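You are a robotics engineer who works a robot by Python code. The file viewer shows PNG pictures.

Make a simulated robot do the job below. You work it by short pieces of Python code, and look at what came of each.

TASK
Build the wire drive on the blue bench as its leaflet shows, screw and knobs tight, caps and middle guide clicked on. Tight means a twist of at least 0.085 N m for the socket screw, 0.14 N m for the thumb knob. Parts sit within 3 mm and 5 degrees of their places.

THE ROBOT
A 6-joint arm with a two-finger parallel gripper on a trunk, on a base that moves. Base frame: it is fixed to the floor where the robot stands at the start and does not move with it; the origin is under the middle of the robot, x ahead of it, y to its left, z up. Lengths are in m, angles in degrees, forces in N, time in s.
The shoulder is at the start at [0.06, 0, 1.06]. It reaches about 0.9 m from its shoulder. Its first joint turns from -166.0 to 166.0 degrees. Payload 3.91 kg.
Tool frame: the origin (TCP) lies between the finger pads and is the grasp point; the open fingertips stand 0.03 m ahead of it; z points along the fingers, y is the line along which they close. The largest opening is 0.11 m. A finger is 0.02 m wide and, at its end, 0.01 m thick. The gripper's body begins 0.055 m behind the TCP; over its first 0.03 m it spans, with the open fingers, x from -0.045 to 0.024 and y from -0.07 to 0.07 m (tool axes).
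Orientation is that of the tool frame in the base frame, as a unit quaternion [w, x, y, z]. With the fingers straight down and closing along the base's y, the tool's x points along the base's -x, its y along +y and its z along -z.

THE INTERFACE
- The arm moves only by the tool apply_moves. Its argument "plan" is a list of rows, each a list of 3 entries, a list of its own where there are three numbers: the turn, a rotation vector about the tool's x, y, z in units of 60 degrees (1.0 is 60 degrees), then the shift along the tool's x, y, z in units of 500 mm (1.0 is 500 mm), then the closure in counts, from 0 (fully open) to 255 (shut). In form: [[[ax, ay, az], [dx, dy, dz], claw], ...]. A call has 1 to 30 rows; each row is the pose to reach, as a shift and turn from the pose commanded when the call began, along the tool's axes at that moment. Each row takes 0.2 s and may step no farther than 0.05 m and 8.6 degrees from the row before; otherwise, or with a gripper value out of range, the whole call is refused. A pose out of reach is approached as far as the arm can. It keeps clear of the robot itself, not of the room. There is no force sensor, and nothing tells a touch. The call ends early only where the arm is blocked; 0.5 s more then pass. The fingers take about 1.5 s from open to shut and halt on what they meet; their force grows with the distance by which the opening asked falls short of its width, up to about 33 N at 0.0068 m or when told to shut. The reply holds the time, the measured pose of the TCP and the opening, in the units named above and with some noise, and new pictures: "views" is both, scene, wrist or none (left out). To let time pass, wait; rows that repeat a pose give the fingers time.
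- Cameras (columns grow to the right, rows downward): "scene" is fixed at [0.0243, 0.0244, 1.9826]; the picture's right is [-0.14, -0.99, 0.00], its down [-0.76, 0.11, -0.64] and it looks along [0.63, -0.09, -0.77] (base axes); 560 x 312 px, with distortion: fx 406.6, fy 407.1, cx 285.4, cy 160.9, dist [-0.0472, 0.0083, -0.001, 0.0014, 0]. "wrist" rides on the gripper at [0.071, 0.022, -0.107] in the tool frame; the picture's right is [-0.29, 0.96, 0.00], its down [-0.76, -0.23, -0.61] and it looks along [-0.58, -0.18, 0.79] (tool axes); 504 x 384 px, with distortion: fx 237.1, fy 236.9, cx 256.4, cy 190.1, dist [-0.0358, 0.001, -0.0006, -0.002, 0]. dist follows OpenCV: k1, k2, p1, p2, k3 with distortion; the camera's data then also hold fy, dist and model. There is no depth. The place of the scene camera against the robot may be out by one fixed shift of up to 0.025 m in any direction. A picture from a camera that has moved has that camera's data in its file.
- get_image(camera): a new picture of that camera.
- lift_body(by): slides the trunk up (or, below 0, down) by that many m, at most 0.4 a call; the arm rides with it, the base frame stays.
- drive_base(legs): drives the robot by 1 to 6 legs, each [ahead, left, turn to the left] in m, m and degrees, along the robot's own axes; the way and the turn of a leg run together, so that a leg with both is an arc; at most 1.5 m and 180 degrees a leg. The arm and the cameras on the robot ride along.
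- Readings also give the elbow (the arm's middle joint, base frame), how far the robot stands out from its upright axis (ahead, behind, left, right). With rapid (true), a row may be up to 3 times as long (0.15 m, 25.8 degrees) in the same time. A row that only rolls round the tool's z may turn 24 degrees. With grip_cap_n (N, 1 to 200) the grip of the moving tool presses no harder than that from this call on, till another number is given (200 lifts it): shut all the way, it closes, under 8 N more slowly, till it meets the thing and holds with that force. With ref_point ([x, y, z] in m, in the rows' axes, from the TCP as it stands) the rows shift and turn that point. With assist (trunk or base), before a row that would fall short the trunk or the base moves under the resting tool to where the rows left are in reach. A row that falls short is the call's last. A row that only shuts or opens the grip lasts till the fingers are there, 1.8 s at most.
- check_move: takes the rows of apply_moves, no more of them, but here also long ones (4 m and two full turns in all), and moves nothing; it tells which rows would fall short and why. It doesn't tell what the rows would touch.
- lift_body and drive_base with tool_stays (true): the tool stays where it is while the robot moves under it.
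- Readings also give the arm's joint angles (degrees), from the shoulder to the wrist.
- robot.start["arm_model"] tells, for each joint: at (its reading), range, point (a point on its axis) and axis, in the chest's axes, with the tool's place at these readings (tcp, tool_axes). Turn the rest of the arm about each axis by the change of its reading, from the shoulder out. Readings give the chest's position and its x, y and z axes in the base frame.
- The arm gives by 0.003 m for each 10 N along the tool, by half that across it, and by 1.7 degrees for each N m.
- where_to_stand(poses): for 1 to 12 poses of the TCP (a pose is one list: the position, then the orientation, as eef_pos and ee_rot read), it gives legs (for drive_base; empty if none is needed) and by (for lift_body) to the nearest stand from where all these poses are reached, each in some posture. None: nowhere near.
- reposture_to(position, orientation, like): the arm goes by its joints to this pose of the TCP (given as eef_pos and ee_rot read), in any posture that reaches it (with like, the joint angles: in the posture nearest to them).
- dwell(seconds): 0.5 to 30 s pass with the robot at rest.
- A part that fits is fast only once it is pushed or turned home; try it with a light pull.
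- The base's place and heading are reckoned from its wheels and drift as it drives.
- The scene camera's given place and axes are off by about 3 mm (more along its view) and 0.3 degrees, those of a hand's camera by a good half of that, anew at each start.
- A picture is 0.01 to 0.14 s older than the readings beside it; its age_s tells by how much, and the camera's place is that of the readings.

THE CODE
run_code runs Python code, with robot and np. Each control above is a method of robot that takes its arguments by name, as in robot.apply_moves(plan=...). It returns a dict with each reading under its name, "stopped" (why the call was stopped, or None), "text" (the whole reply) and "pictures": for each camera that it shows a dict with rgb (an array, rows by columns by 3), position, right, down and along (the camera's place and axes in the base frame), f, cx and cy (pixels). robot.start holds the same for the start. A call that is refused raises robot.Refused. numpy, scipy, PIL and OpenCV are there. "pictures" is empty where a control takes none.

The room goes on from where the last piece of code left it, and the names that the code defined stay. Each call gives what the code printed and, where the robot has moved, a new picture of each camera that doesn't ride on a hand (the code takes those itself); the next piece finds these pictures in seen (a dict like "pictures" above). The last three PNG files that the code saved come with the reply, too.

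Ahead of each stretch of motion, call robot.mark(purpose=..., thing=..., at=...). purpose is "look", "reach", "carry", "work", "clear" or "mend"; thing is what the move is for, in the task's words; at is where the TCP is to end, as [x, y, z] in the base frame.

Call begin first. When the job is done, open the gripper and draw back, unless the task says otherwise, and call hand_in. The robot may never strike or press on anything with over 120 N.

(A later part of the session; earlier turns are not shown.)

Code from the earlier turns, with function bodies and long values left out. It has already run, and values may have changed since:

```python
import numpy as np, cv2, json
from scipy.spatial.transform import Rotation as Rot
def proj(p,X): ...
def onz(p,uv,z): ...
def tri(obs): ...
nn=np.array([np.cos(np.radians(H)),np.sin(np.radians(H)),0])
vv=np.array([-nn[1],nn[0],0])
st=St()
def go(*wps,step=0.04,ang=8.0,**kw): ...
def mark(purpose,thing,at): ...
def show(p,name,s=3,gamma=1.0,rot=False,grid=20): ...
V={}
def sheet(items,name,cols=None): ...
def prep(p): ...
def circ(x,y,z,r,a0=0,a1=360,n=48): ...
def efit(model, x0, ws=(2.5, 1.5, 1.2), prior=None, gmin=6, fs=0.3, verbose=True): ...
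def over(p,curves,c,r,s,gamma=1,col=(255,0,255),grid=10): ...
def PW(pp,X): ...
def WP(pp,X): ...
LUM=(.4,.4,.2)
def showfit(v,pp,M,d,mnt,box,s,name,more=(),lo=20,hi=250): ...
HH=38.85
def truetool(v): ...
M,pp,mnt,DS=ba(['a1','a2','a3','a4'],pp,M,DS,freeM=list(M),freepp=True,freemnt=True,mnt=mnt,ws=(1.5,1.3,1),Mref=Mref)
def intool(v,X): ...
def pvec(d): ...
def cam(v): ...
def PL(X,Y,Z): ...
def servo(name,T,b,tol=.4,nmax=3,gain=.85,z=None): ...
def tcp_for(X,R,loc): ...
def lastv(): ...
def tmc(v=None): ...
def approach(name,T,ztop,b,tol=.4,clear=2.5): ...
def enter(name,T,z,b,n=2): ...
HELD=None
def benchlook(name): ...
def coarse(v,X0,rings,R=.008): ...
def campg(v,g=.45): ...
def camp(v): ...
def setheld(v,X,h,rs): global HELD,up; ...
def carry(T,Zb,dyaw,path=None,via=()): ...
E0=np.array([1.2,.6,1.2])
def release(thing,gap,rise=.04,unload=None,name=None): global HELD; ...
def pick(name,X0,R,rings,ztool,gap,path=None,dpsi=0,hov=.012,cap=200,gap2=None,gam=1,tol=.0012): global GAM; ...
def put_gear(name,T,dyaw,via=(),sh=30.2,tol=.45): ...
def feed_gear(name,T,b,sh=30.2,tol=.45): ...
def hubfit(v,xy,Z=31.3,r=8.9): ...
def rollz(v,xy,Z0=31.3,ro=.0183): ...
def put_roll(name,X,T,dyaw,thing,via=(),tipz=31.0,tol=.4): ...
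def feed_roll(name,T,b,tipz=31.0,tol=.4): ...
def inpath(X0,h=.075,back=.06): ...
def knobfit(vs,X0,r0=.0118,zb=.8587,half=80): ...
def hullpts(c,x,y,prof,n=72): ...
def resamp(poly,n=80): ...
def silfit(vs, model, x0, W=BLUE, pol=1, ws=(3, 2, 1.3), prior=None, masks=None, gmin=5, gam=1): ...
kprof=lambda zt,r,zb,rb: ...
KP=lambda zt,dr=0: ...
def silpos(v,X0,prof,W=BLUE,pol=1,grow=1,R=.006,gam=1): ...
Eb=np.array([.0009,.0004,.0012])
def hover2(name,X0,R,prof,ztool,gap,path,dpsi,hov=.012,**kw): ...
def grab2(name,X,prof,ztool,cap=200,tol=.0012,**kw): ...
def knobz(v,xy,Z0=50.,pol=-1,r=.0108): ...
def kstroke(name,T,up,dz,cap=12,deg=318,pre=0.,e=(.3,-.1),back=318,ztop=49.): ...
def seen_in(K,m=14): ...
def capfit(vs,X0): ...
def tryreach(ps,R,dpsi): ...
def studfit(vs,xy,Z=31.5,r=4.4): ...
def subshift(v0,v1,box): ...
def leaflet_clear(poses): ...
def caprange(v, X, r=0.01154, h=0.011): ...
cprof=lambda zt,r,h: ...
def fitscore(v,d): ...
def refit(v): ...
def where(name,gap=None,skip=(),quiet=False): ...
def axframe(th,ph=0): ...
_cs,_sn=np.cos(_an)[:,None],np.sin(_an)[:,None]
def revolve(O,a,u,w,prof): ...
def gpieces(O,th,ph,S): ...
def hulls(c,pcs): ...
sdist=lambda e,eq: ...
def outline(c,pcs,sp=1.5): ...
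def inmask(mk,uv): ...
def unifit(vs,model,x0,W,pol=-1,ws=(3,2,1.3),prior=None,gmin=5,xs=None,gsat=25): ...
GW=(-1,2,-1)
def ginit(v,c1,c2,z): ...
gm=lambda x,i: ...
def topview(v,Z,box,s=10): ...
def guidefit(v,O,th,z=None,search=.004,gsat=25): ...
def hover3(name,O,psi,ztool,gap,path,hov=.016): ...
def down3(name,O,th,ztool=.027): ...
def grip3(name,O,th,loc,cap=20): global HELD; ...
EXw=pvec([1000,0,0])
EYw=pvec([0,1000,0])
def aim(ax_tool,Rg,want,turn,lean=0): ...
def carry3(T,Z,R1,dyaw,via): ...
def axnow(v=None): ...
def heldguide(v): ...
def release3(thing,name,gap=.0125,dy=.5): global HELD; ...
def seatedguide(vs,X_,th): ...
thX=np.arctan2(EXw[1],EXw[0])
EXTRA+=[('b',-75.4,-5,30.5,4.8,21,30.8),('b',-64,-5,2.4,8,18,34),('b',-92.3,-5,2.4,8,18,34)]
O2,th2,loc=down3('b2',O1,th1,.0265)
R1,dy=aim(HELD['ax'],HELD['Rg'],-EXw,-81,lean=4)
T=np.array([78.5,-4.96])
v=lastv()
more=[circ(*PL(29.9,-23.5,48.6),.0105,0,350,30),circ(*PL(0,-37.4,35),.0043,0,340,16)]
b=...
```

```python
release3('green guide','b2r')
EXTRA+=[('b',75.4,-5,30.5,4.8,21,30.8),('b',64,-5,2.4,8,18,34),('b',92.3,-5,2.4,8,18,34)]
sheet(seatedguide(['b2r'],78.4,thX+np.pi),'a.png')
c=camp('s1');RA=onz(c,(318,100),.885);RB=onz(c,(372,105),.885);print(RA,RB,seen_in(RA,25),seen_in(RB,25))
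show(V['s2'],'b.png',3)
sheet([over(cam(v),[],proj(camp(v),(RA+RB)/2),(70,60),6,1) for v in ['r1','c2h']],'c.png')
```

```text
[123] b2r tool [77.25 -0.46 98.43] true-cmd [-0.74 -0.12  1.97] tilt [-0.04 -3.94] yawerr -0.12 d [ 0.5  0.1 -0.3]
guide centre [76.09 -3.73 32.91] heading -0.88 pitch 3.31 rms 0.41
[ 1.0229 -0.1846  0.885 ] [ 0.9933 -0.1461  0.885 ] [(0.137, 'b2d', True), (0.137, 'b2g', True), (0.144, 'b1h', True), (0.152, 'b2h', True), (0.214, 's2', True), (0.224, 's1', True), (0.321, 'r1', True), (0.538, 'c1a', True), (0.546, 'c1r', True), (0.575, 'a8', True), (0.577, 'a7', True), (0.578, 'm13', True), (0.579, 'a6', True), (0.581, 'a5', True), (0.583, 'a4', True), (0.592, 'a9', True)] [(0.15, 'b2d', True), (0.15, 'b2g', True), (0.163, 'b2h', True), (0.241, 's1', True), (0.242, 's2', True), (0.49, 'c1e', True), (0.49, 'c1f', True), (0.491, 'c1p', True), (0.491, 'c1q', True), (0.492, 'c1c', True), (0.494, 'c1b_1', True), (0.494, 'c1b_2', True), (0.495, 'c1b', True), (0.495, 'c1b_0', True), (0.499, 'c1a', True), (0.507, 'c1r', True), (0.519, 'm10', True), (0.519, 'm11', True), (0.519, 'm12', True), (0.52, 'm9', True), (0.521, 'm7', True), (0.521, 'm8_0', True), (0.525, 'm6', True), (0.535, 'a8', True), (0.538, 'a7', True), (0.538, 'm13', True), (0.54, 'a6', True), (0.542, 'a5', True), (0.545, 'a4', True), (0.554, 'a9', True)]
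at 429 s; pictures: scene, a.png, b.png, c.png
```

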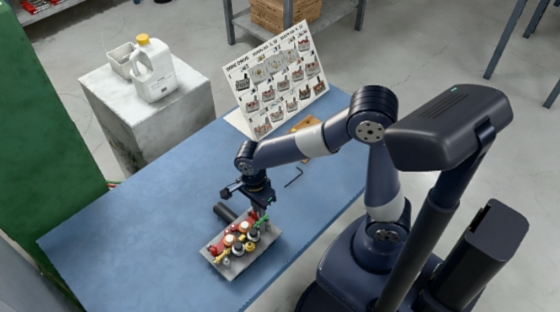

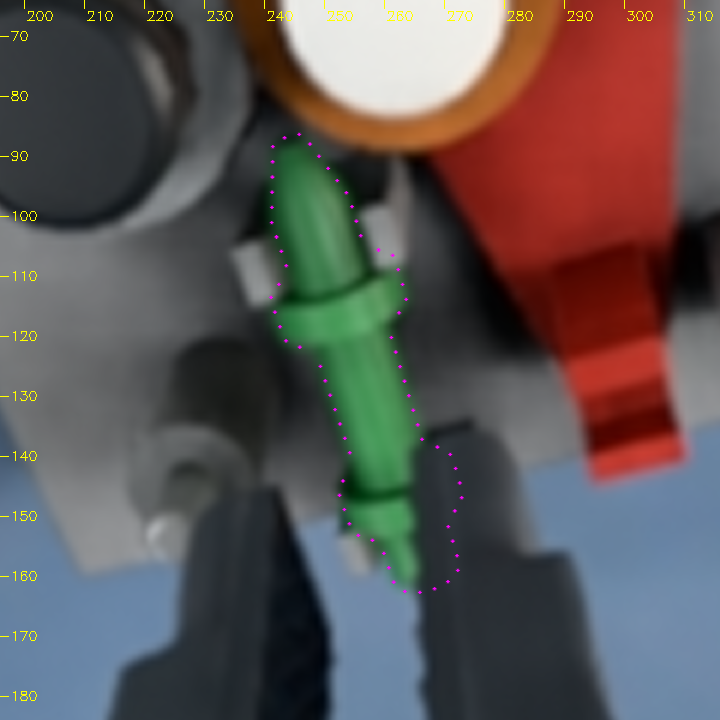

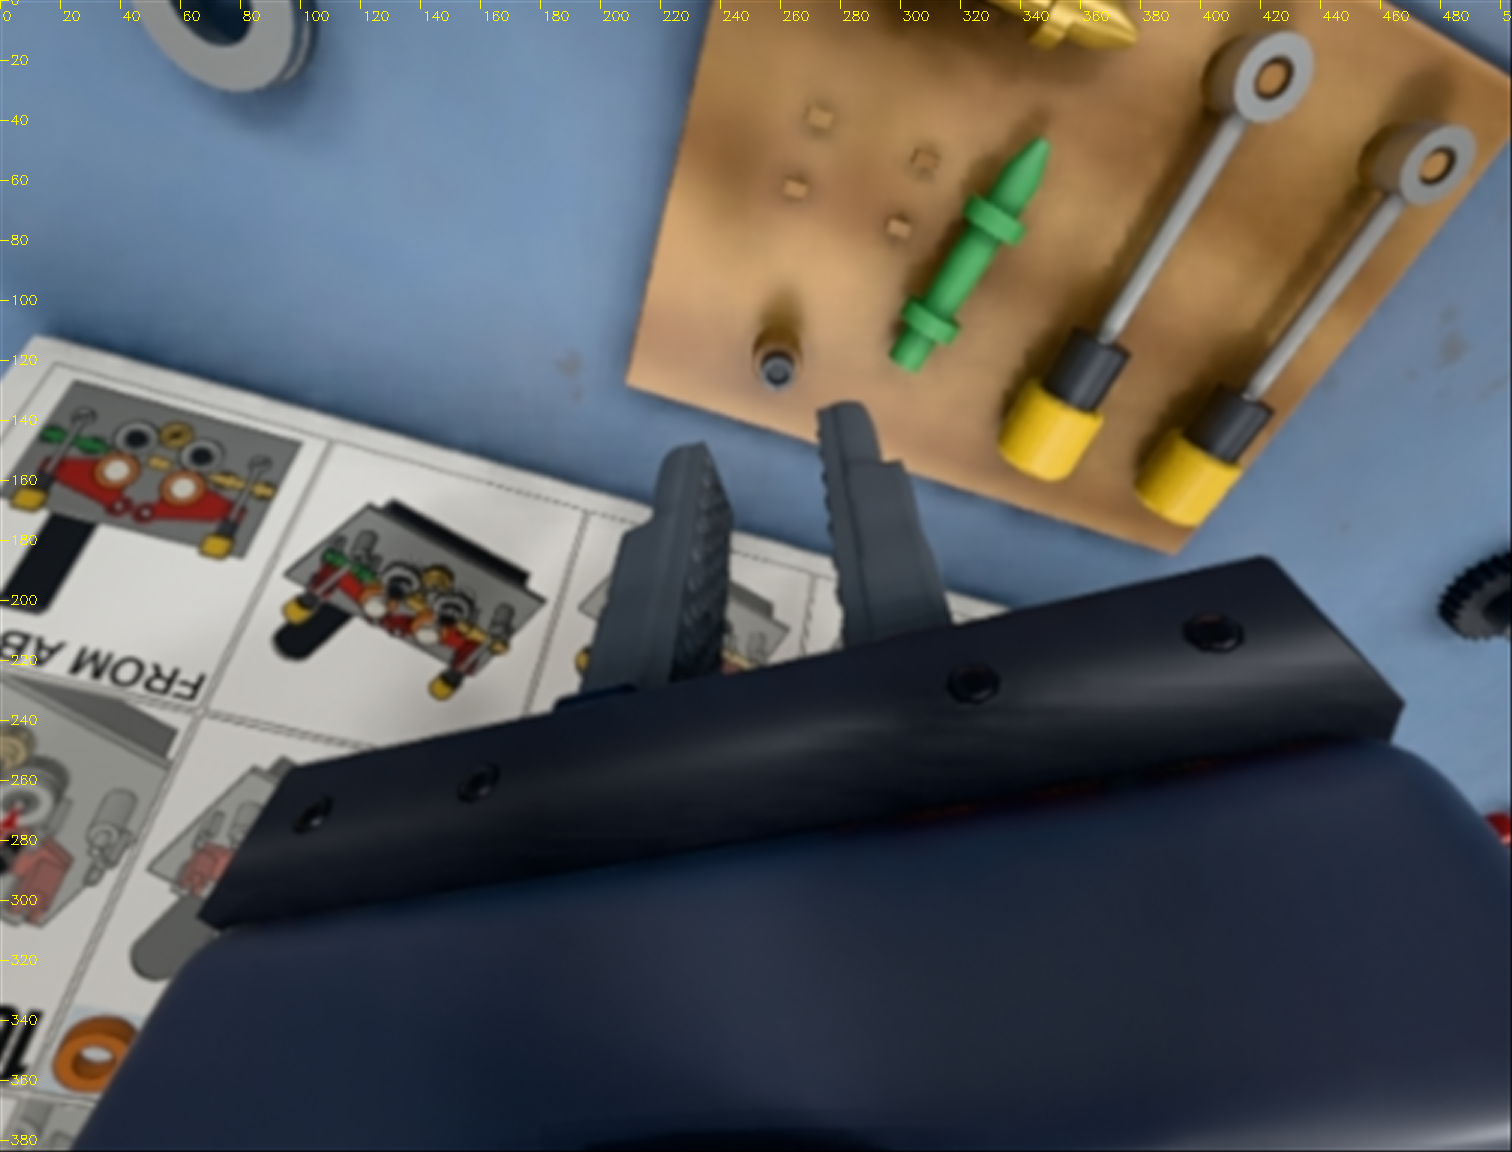

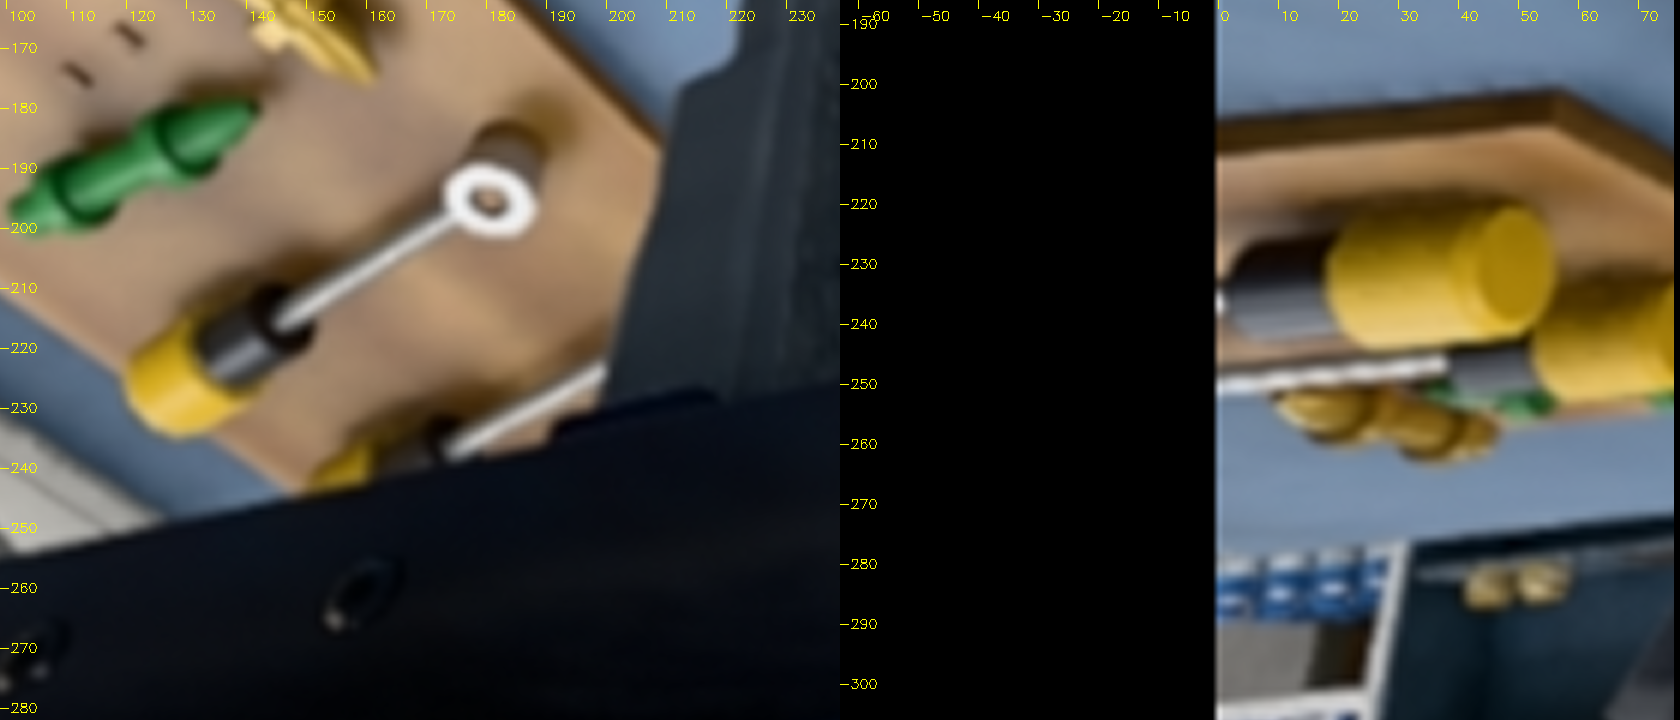

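```python
def eyefit(vs,X0,free=()):
    cs=[camp(v) for v in vs];nf=len(free)
    def m(x):
        o=[]
        for v,c in zip(vs,cs):
            d=x[5+2*free.index(v):7+2*free.index(v)] if v in free else np.zeros(2)
            o.append((c,circ(x[0]+d[0],x[1]+d[1],x[2],x[3],0,354,60),dict(W=(-1,0,1),pol=1)))
            o.append((c,circ(x[0]+d[0],x[1]+d[1],x[2],x[4],0,350,36),dict(W=(0,0,1),pol=-1)))
        return o
    x=efit(m,np.r_[X0,.0093,.0045,np.zeros(2*nf)],ws=(3,2,1.3),prior=lambda x:x[5:]/.001*.3)
    it=m(x);return x,[over(c,[it[2*i][1][::2],it[2*i+1][1][::2]],proj(c,x[:3]),26,6,1,grid=0) for i,c in enumerate(cs)]
EA,_=tri([(camp('s1'),(331,40)),(camp('s2'),(424.5,25.5)),(camp('r1'),(180.7,195.4)),(camp('b1h'),(216.5,48.7))]);print(EA,_)
EB,_=tri([(camp('s1'),(393.7,46)),(camp('s2'),(479,55)),(camp('c1r'),(39,238.5))]);print(EB,_)
xA,i1=eyefit(['s1','s2','r1','b1h','b2h','b2d'],EA,free=['b1h','b2h','b2d']);print(xA*1e3)
xB,i2=eyefit(['s1','s2'],np.r_[onz(camp('s1'),(393.7,46),xA[2])]);print(xB*1e3)
sheet(i1+i2,'a.png',cols=4)
```

```text
[ 0.9873 -0.2112  0.8839] [array([0.5, 0.7]), array([-0.1,  0.6]), array([ 0.3, -0.3]), array([-0.2,  1.5])]
[ 0.9554 -0.172   0.8823] [array([ 0.6, -0.2]), array([-0.5, -0.6]), array([0.2, 0.2])]
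rms 0.259 n 506
[ 987.6455 -211.6804  884.6816    8.6631    4.1469   -0.3402    0.9978   -0.9534    0.2048   -0.575    -0.212 ]
rms 0.171 n 180
[ 956.524  -172.5111  884.3705    8.6006    4.1518]
at 429 s; pictures: a.png
```

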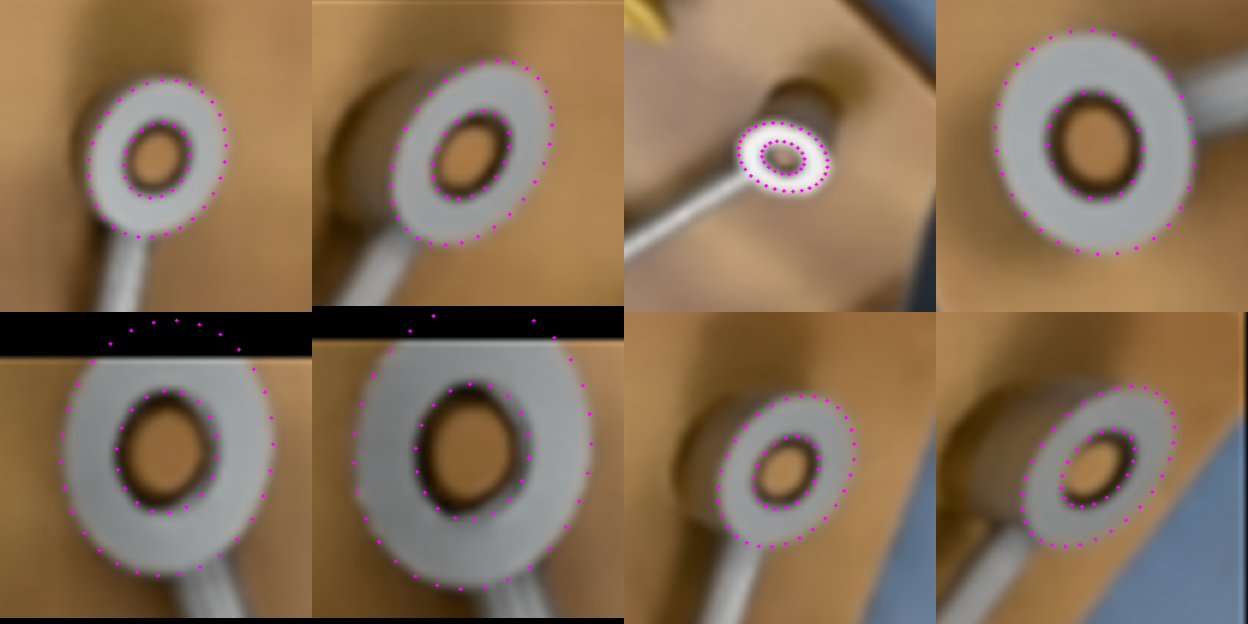

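```python
def rpieces(E,th,ph,S):
    # E: point on the rod's axis under the eye's centre
    rs,s0,r0,s1,r1,s2=S;a,u,w=axframe(th,ph)
    return [revolve(E,a,u,w,p_) for p_ in ([(7,rs),(s0+1,rs)],[(s0,r0),(s1+1,r0)],[(s1,r1),(s2-2,r1),(s2,r1-2)])]+[np.concatenate([E+w*h+(a*_cs+u*_sn)*.00865 for h in(-.0045,.0045)])]
RW=[((-1,0,1),-1),((-1,0,1),-1),(GW,-1),None]
c=camp('s1');K=onz(c,(308,152),.880);thA=np.arctan2(*(K-xA[:3])[[1,0]]);print(np.degrees(thA)-HH,np.linalg.norm((K-xA[:3])[:2]))
SR0=np.array([2.8,63.5,8.3,81,11.5,103.])
vsA=['s1','s2','r1','b1h','b2h','b2d'];offA=np.r_[np.zeros(6),xA[5:]].reshape(-1,2)
def rm(x,i): return rpieces(np.r_[xA[:2]+offA[i],x[0]],x[1],x[2],x[3:])
xr,f=unifit(vsA,rm,np.r_[.880,thA,0,SR0],RW,ws=(5,4,3,2,1.3),gsat=50);print(np.round(xr,4),np.degrees(xr[1])-HH,np.degrees(xr[2]),unifit.rms);i1=f((70,90),4)
K=onz(c,(357,154),.880);thB=np.arctan2(*(K-xB[:3])[[1,0]])
xr2,f=unifit(['s1','s2'],lambda x,i:rpieces(np.r_[xB[:2],x[0]],x[1],x[2],x[3:]),np.r_[xr[0],thB,xr[2:]],RW,ws=(3,2,1.3),gsat=50);print(np.round(xr2,4),np.degrees(xr2[1])-HH,np.degrees(xr2[2]),unifit.rms);i2=f((70,90),4)
sheet([i1[0],i1[1],i1[2],i1[4],i1[5],i2[1]],'a.png',cols=3)
```

```text
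0.5363027873564263 0.09743595142743265
[  0.8802   0.6716   0.0018   2.951   64.3892   8.3637  83.0013  11.3458 103.7101] -0.3720144374168086 0.10599229958267667 0.09169626339438627
[  0.8801   0.6712  -0.001    2.9259  65.0492   8.3353  83.746   11.2928 103.9192] -0.3936418573664753 -0.05905821089774891 0.07708315549874331
at 429 s; pictures: a.png
```

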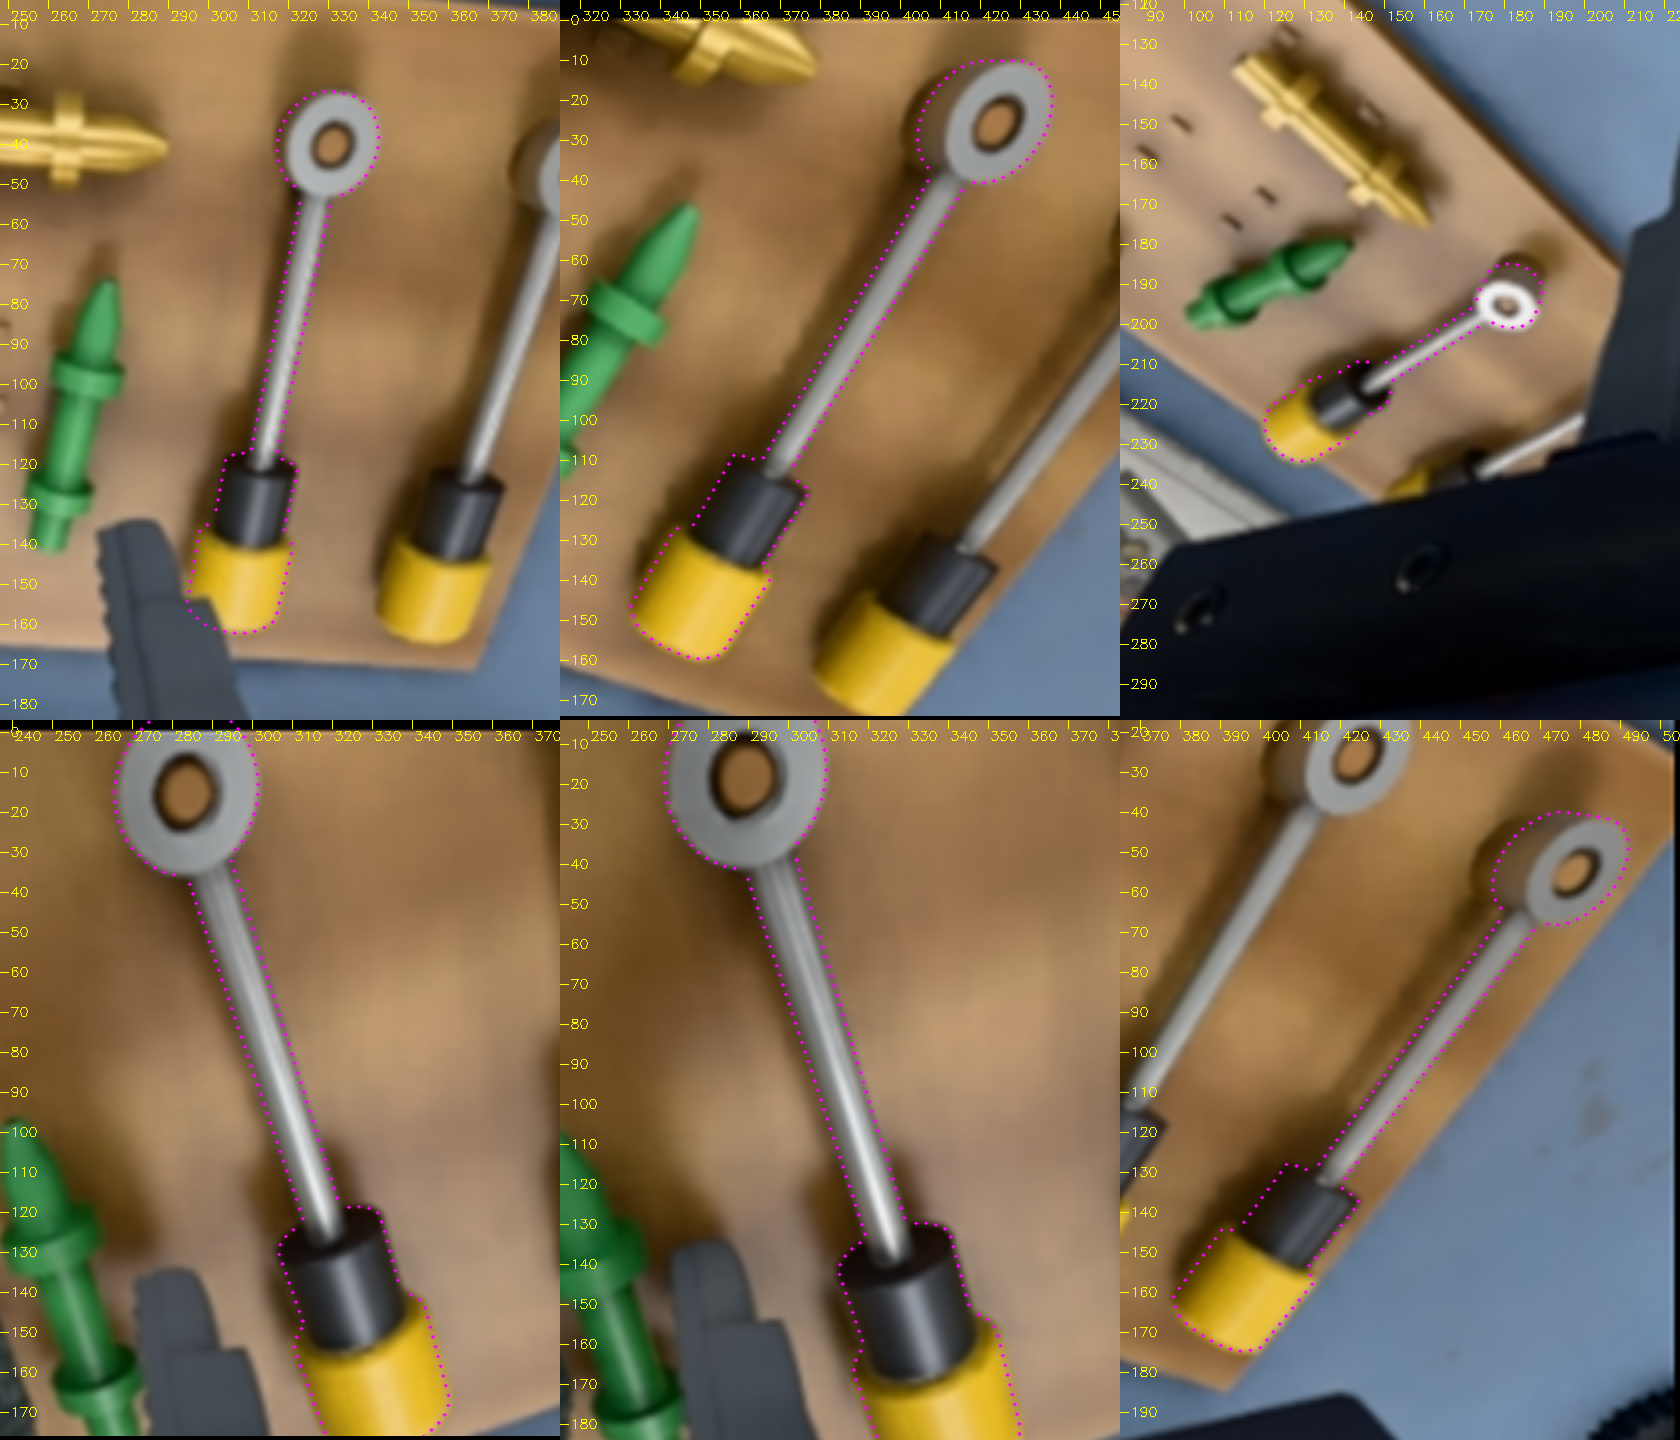

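```python
SR=(xr[3:]+xr2[3:])/2
def forkcurves(X_,Y_,al,hi,ho,hd,Z):
    R2=np.array([[np.cos(al),-np.sin(al)],[np.sin(al),np.cos(al)]]);o=[];t=np.linspace(0,1,9)
    for s in(1,-1):
        a,b_=sorted((s*hi,s*ho));cs_=[(a,-hd),(b_,-hd),(b_,hd),(a,hd)]
        for i in range(4):
            p0,p1=np.array(cs_[i]),np.array(cs_[(i+1)%4]);L=np.linalg.norm(p1-p0);m_=1.1/L;n=max(3,int(L/1.1))
            P=(p0+(p1-p0)*np.linspace(m_,1-m_,n)[:,None])@R2.T+[X_,Y_];o.append(PW(pp,np.c_[P,np.full(n,Z)]))
    return o
def forkfit(vs,X0,Y0,Z=None):
    cs=[camp(v) for v in vs];mks=[V[v]['mask'] for v in vs]
    def m(x): return [(c,P,dict(W=(1,0,0),pol=1,mask=(lambda uv,mk=mk:~inmask(mk,uv)))) for c,mk in zip(cs,mks) for P in forkcurves(*x)]
    x=efit(m,[X0,Y0,0,3.85,8.5,6,42.4],ws=(2,1.5,1.2),gmin=6,prior=lambda x:[(x[3]-3.85)/.3*.3,(x[4]-8.5)/.3*.3,(x[5]-6)/.3*.3,(x[6]-42.4)/.5*.3,x[2]/.03*.3])
    print('fork',np.round(x[:2],2),'ang',round(np.degrees(x[2]),2),'hi,ho,hd,Z',np.round(x[3:],2),'rear face Y',np.round(x[1]+x[5]+np.array([-1,1])*x[4]*np.sin(x[2]),2))
    return x,[over(c,forkcurves(*x),proj(c,PL(x[0],x[1],42)),24,7,1,grid=0) for c in cs]
fl,i1=forkfit(['c2r','c2q','b1a','b1b','b1r'],-81.6,27)
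fr,i2=forkfit(['c1r','c2r','b2a','b2e','b2r'],82.3,27.6)
sheet(i1+i2,'a.png',cols=5)
```

```text
Traceback (most recent call last):
  File "code192", line 16, in <module>
    fl,i1=forkfit(['c2r','c2q','b1a','b1b','b1r'],-81.6,27)
          ~~~~~~~^^^^^^^^^^^^^^^^^^^^^^^^^^^^^^^^^^^^^^^^^^
  File "code192", line 13, in forkfit
    x=efit(m,[X0,Y0,0,3.85,8.5,6,42.4],ws=(2,1.5,1.2),gmin=6,prior=lambda x:[(x[3]-3.85)/.3*.3,(x[4]-8.5)/.3*.3,(x[5]-6)/.3*.3,(x[6]-42.4)/.5*.3,x[2]/.03*.3])
  File "code17", line 44, in efit
    s=least_squares(f,x,loss='soft_l1',f_scale=fs,x_scale='jac');x=s.x
  File "code17", line 41, in f
    r=[((proj(it[0],it[1])-e)*n).sum(1)*wt for it,(e,n,wt) in zip(model(x),E)]
         ~~~~~~~~~~~~~~~~~^~
ValueError: operands could not be broadcast together with shapes (3,2) (4,2)
at 429 s; pictures: none, as the robot has not moved
```

```python
def forkcurves(X_,Y_,al,hi,ho,hd,Z):
    R2=np.array([[np.cos(al),-np.sin(al)],[np.sin(al),np.cos(al)]]);o=[]
    for s in(1,-1):
        a,b_=sorted((s*hi,s*ho));cs_=[(a,-hd),(b_,-hd),(b_,hd),(a,hd)]
        for i in range(4):
            p0,p1=np.array(cs_[i]),np.array(cs_[(i+1)%4]);m_,n=((.3,4),(.12,8))[i%2]
            P=(p0+(p1-p0)*np.linspace(m_,1-m_,n)[:,None])@R2.T+[X_,Y_];o.append(PW(pp,np.c_[P,np.full(n,Z)]))
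    return o
fl,i1=forkfit(['c2r','c2q','b1a','b1b','b1r'],-81.6,27)
fr,i2=forkfit(['c1r','c2r','b2a','b2e','b2r'],82.3,27.6)
sheet(i1+i2,'a.png',cols=5)
```

```text
rms 0.302 n 164
fork [-81.99  26.08] ang 1.15 hi,ho,hd,Z [ 3.82  8.65  6.2  42.83] rear face Y [32.1  32.45]
rms 0.27 n 209
fork [82.19 27.74] ang 1.61 hi,ho,hd,Z [ 3.78  8.76  6.26 42.83] rear face Y [33.75 34.24]
at 429 s; pictures: a.png
```

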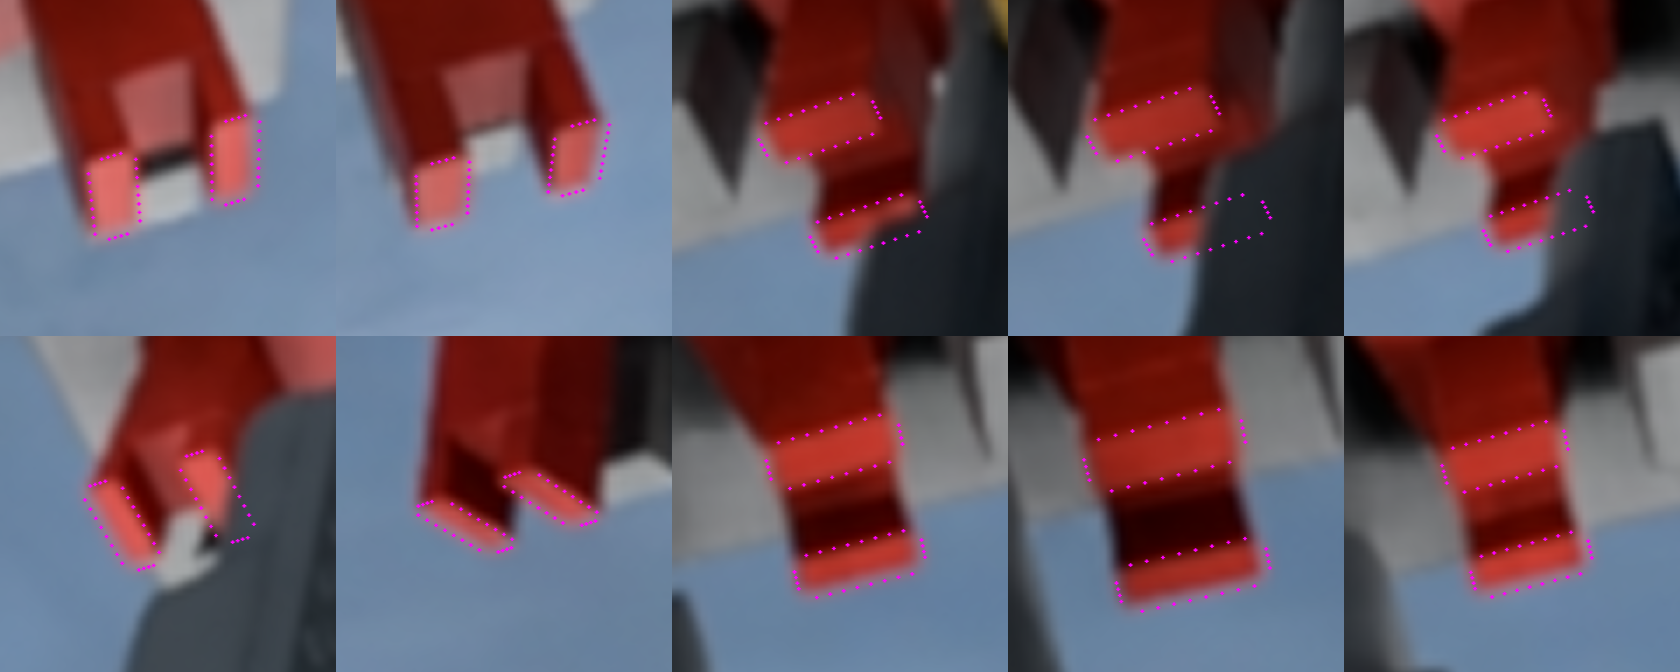

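```python
ZE=.8846;ZA=.8802;SGR=.039
def rodfit(v,E,th,ze=ZE,ph=0):
    c=camp(v);prep(c);ER=[(.00865,dict(W=(-1,0,1),pol=-1),None)]
    E=coarse(v,np.r_[E[:2],ze],ER,.004)
    m=lambda x:[(c,circ(x[0],x[1],ze,x[2],0,354,60),dict(W=(-1,0,1),pol=1)),(c,circ(x[0],x[1],ze,x[3],0,350,36),dict(W=(0,0,1),pol=-1))]
    x=efit(m,np.r_[E[:2],.00865,.00415],ws=(2,1.5,1.3),verbose=False);E=np.r_[x[:2],ze-.0044]
    y,f=unifit([v],lambda y,i:rpieces(E+axframe(th)[1]*y[1],y[0],ph,SR),[th,0],RW,ws=(3,2,1.3),gsat=50,prior=lambda y:y[1]/.0002*2)
    print(v,'eye r',np.round(x[2:]*1e3,2),'dth %.2f'%np.degrees(y[0]-th),'rms %.2f'%unifit.rms)
    return E,y[0],f((60,80),5)[0]
def pickrod(name,E,th):
    G=np.r_[E[:2],ZA]+axframe(th)[0]*SGR;psi=np.degrees(th)-HH
    mark('reach','tension rod',G+[0,0,.0278])
    hover3(name,G,psi,.0278,.017,inpath(G,h=.085),hov=.018)
    E1,th1,im0=rodfit(name+'h',E,th);G1=E1+axframe(th1)[0]*SGR;t=truetool(name+'h')[0];print('moved',np.round((G1-G)*1e3,1),'err',np.round((t-st.p)*1e3,1),np.round(intool(name+'h',G1)*1e3,1))
    sheet([im0],'a.png');assert np.linalg.norm(G1-G)<.004
    e=.6*(t-st.p)+.4*Eb;tg=tcp_for(G1,st.R,[0,.0002,.0276])-e
    go(dict(p=tg+[0,0,.007]),dict(p=tg),quiet=True);benchlook(name+'d')
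    E2,th2,im1=rodfit(name+'d',E1,th1);loc=intool(name+'d',E2+axframe(th2)[0]*SGR);print('down: in tool',np.round(loc*1e3,2),'axis',np.round(truetool(name+'d')[1].inv().apply(axframe(th2)[0]),4))
    sheet([im0,im1],'a.png');return E2,th2,loc
E2,th2,loc=pickrod('t1',xB[:3],xr2[1])
```

```text
t 433.0 gap 0.0167 q7 -17.3 eef-cmd [-2.3  0.3  1.9] 
t1h eye r [8.7  4.13] dth 0.09 rms 0.07
moved [-0.8  0.1  0. ] err [-1.5 -0.2  2.5] [-1.6 -0.1 47.1]
t1d eye r [8.72 4.02] dth -0.06 rms 0.10
down: in tool [ 0.58  0.72 28.87] axis [-1.      0.002  -0.0001]
at 434 s; pictures: scene, a.png
```

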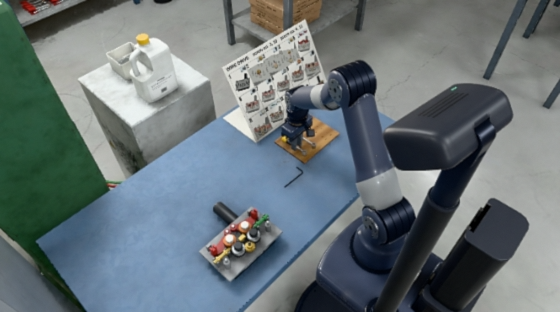

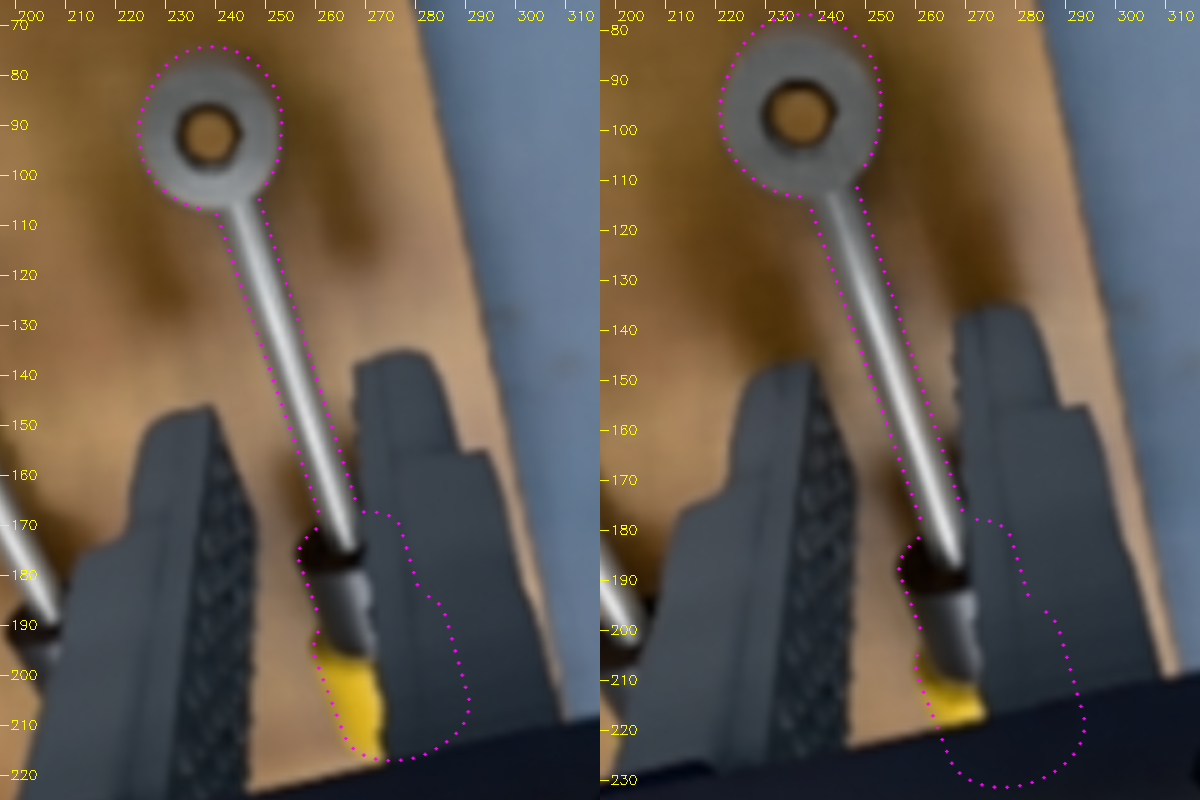

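```python
def griprod(name,E,th,loc,cap=200):
    global HELD
    d=np.array([loc[0]*.8,(loc[1]-.0002)*.8,loc[2]-.0276]);ws_=[dict(p=st.p+st.R.apply(d))] if abs(d[2])>.0006 or abs(d[1])>.0008 or abs(d[0])>.001 else []
    go(*ws_,dict(c=255),grip_cap_n=cap);benchlook(name+'g');t,Rt=truetool(name+'g')
    E3,th3,im=rodfit(name+'g',E,th);l=intool(name+'g',E3);ax=Rt.inv().apply(axframe(th3)[0]);upv=Rt.inv().apply([0,0,1])
    print('grip: eye in tool',np.round(l*1e3,2),'shank at fingers',np.round((l+ax*l[0]/-ax[0])*1e3,2),'axis',np.round(ax,4));sheet([im],'a.png')
    HELD=dict(top=l-upv*.0045,h=0,mask=[Rt.inv().apply(P-t) for P in rpieces(E3,th3,0,SR+[.5,-.5,.5,-.5,.5,.5])],pts=dict(axis=l),Rg=Rt,ax=ax,up=upv)
griprod('t1',E2,th2,loc)
```

```text
t 434.4 gap 0.0044 q7 -17.2 eef-cmd [-0.8 -0.3  1.2] 
t1g eye r [8.68 4.21] dth 0.30 rms 0.12
grip: eye in tool [38.8   0.33 26.21] shank at fingers [ 0.    0.62 26.23] axis [-1.      0.0075  0.0005]
at 434 s; pictures: scene, a.png
```

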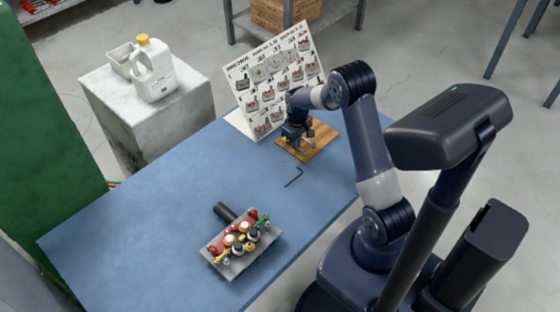

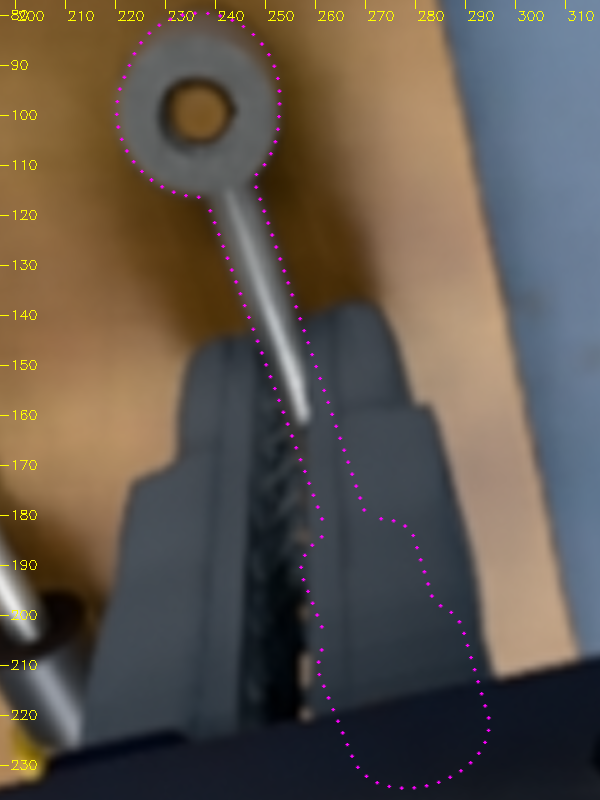

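```python
T=np.array([-81.84,-30.82])
want=PL(fl[0],fl[1],0)-PL(T[0],T[1],0)
R1,dy=aim(HELD['ax'],HELD['Rg'],want,0);print(dy)
mark('carry','tension rod',PL(T[0],T[1]+39,64))
carry3(T,58,R1,dy,[st.p+[0,0,.075]+.04*vv-.035*nn]);b=where('t1a');axnow()
def heldeye(v):
    t,Rt=truetool(v);E=t+Rt.apply(HELD['pts']['axis']+HELD['up']*.0044);c=camp(v)
    x=efit(lambda x:[(c,circ(x[0],x[1],E[2],x[2],0,354,60),dict(W=LUM)),(c,circ(x[0],x[1],E[2],x[3],0,350,36),dict(W=LUM))],[E[0],E[1],.00865,.00415],ws=(1.5,1.2),gmin=4,verbose=False,prior=lambda x:(x[2:]-[.00865,.00415])/.0002*.5)
    print('   eye refit: moved',np.round(WP(pp,np.r_[x[:2],E[2]])-WP(pp,E),2),np.round(x[2:]*1e3,2))
    return over(c,[circ(E[0],E[1],E[2],.00865,0,350,36),circ(E[0],E[1],E[2],.00415,0,340,18)],proj(c,E),32,8,1,grid=0)
sheet([heldeye('t1a')],'b.png');show(V['t1a'],'a.png',3)
```

```text
0.26744870522301767
[217] t1a tool [-80.81   5.74  88.88] true-cmd [ 1.74 -1.63  1.35] tilt [0.17 0.01] yawerr -0.21 d [ 0.1 -0.6  0. ] HELD [-81.39 -33.06  58.16]
   axis: heading 89.94 pitch -0.02
   eye refit: moved [0.04 0.1  0.  ] [8.56 4.26]
at 438 s; pictures: scene, b.png, a.png
```

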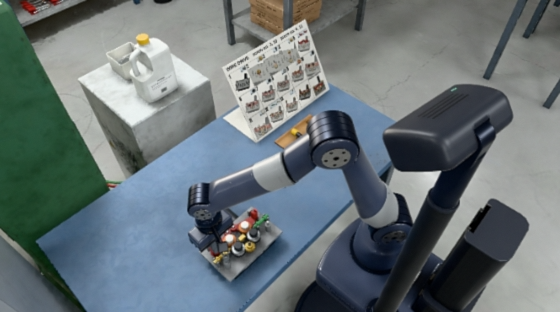

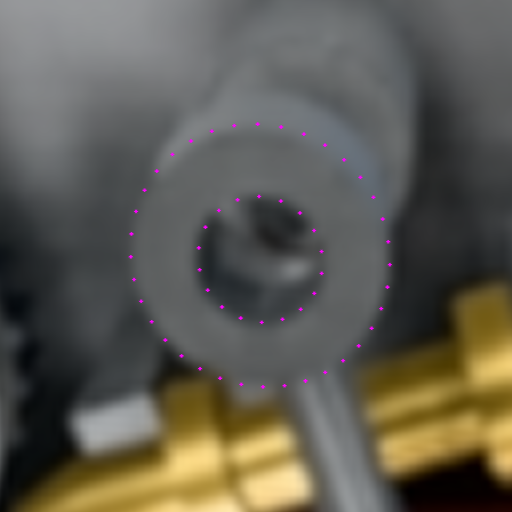

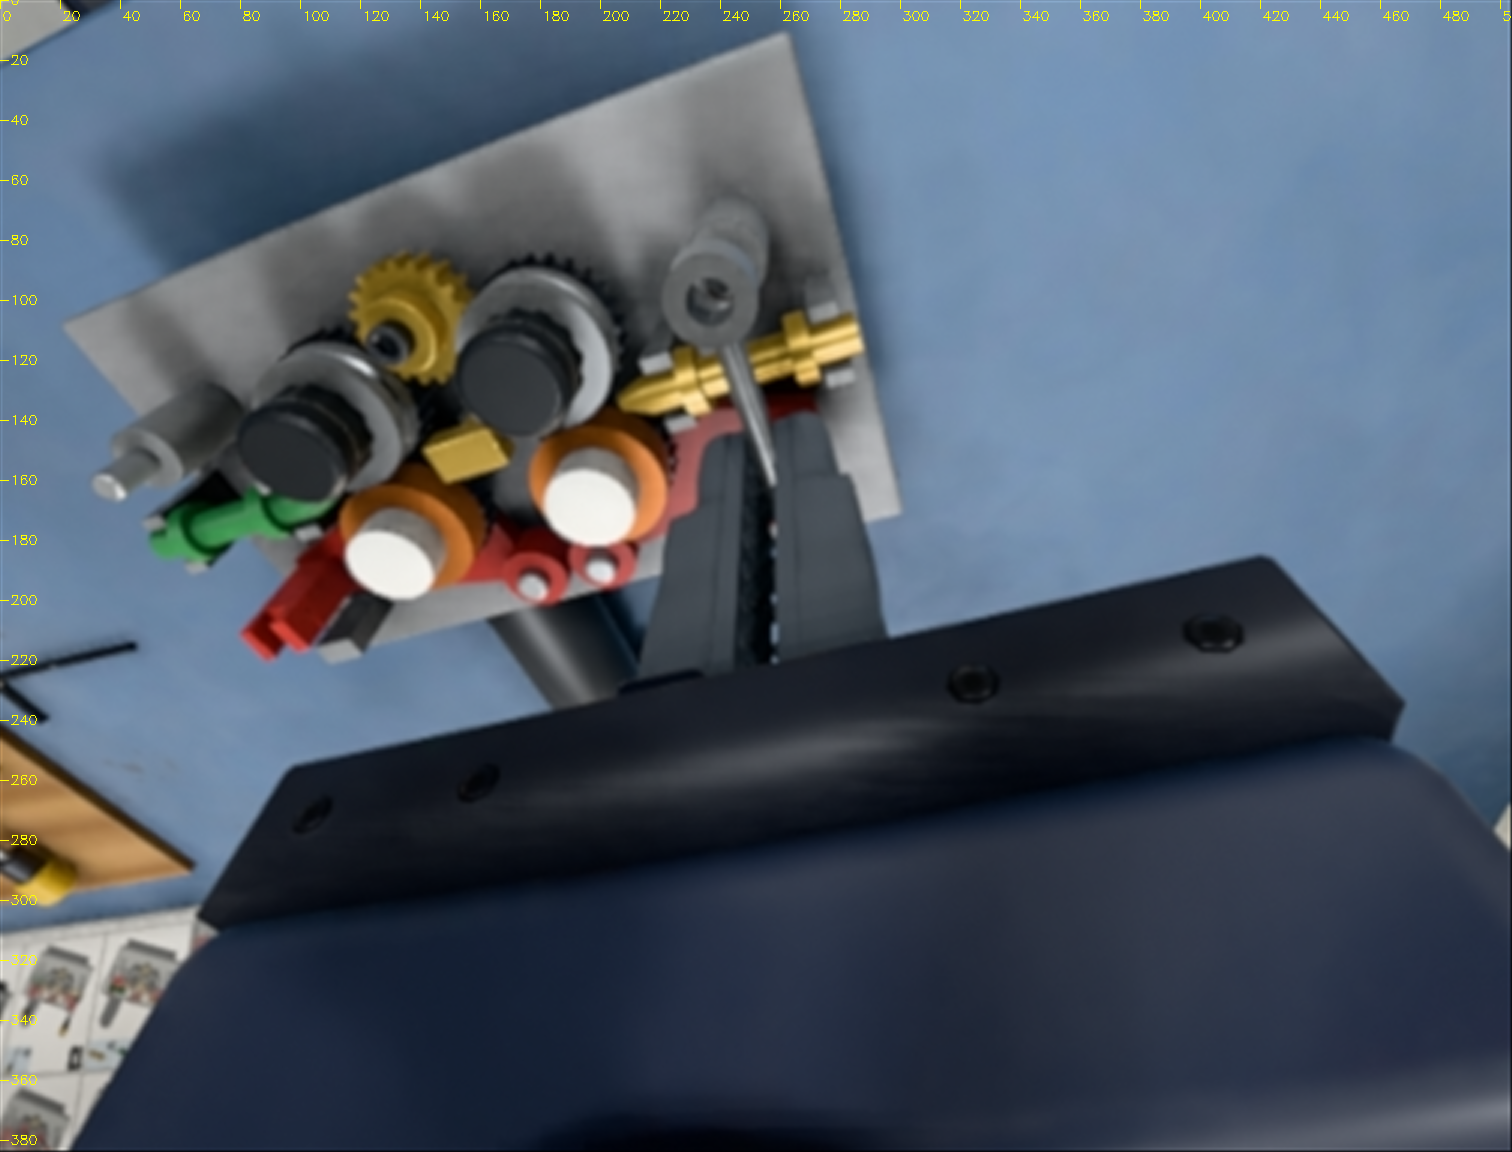

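```python
ig=seatedguide(['b1r','t1a'],-78.4,thX)+seatedguide(['b2r','t1a'],78.4,thX+np.pi);sheet(ig,'b.png',cols=2)
HELD['ax']=np.array([-1,.003,HELD['ax'][2]]);axnow()
def approach_rod(name,T,head,b,z=49.2,tol=.35,pitch=0):
    t,Rt=truetool(lastv());a=Rt.apply(HELD['ax']);dth=head-np.degrees(np.arctan2(a@EYw,a@EXw));dph=pitch-np.degrees(np.arcsin(a[2]))
    Rd=Rot.from_rotvec(EXw*np.radians(dph))*Rot.from_euler('z',dth,degrees=True);e=tmc();Ebar=.6*e+.4*E0
    r=st.R.apply(HELD['top']);go(dict(p=st.p+r-Rd.apply(r)+pvec(np.r_[T,z]-b+(e-Ebar)),R=Rd*st.R,n=2),quiet=True);b=where(name)
    b=servo(name,T,b,tol=tol,z=z-.7,gain=.7);axnow();return b
b=approach_rod('t1b',T,90.15,b)
sheet([heldeye(lastv())],'a.png')
```

```text
guide centre [-77.69  -5.08  27.43] heading 0.3 pitch -0.85 rms 0.26
guide centre [78.76 -5.15 25.99] heading -0.6 pitch 0.67 rms 0.53
   axis: heading 89.68 pitch -0.01
[207] t1b tool [-81.34   7.37  80.66] true-cmd [ 1.77 -1.34  2.02] tilt [ 0.32 -0.14] yawerr -0.20 d [-0.8 -1.3  1.5] HELD [-81.51 -31.51  50.04]
[211] t1b_0 tool [-81.4    8.47  79.99] true-cmd [ 1.94 -0.72  2.43] tilt [ 0.27 -0.14] yawerr -0.20 d [-0.2 -0.9 -0.1] HELD [-81.6  -30.41  49.37]
[199] t1b_1 tool [-81.74   8.21  79.12] true-cmd [ 1.77 -0.69  2.17] tilt [ 0.23 -0.05] yawerr -0.18 d [-0.9 -0.1  0.3] HELD [-81.94 -30.62  48.44]
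   axis: heading 90.18 pitch -0.08
   eye refit: moved [0.09 0.15 0.  ] [8.6  4.17]
at 440 s; pictures: scene, b.png, a.png
```

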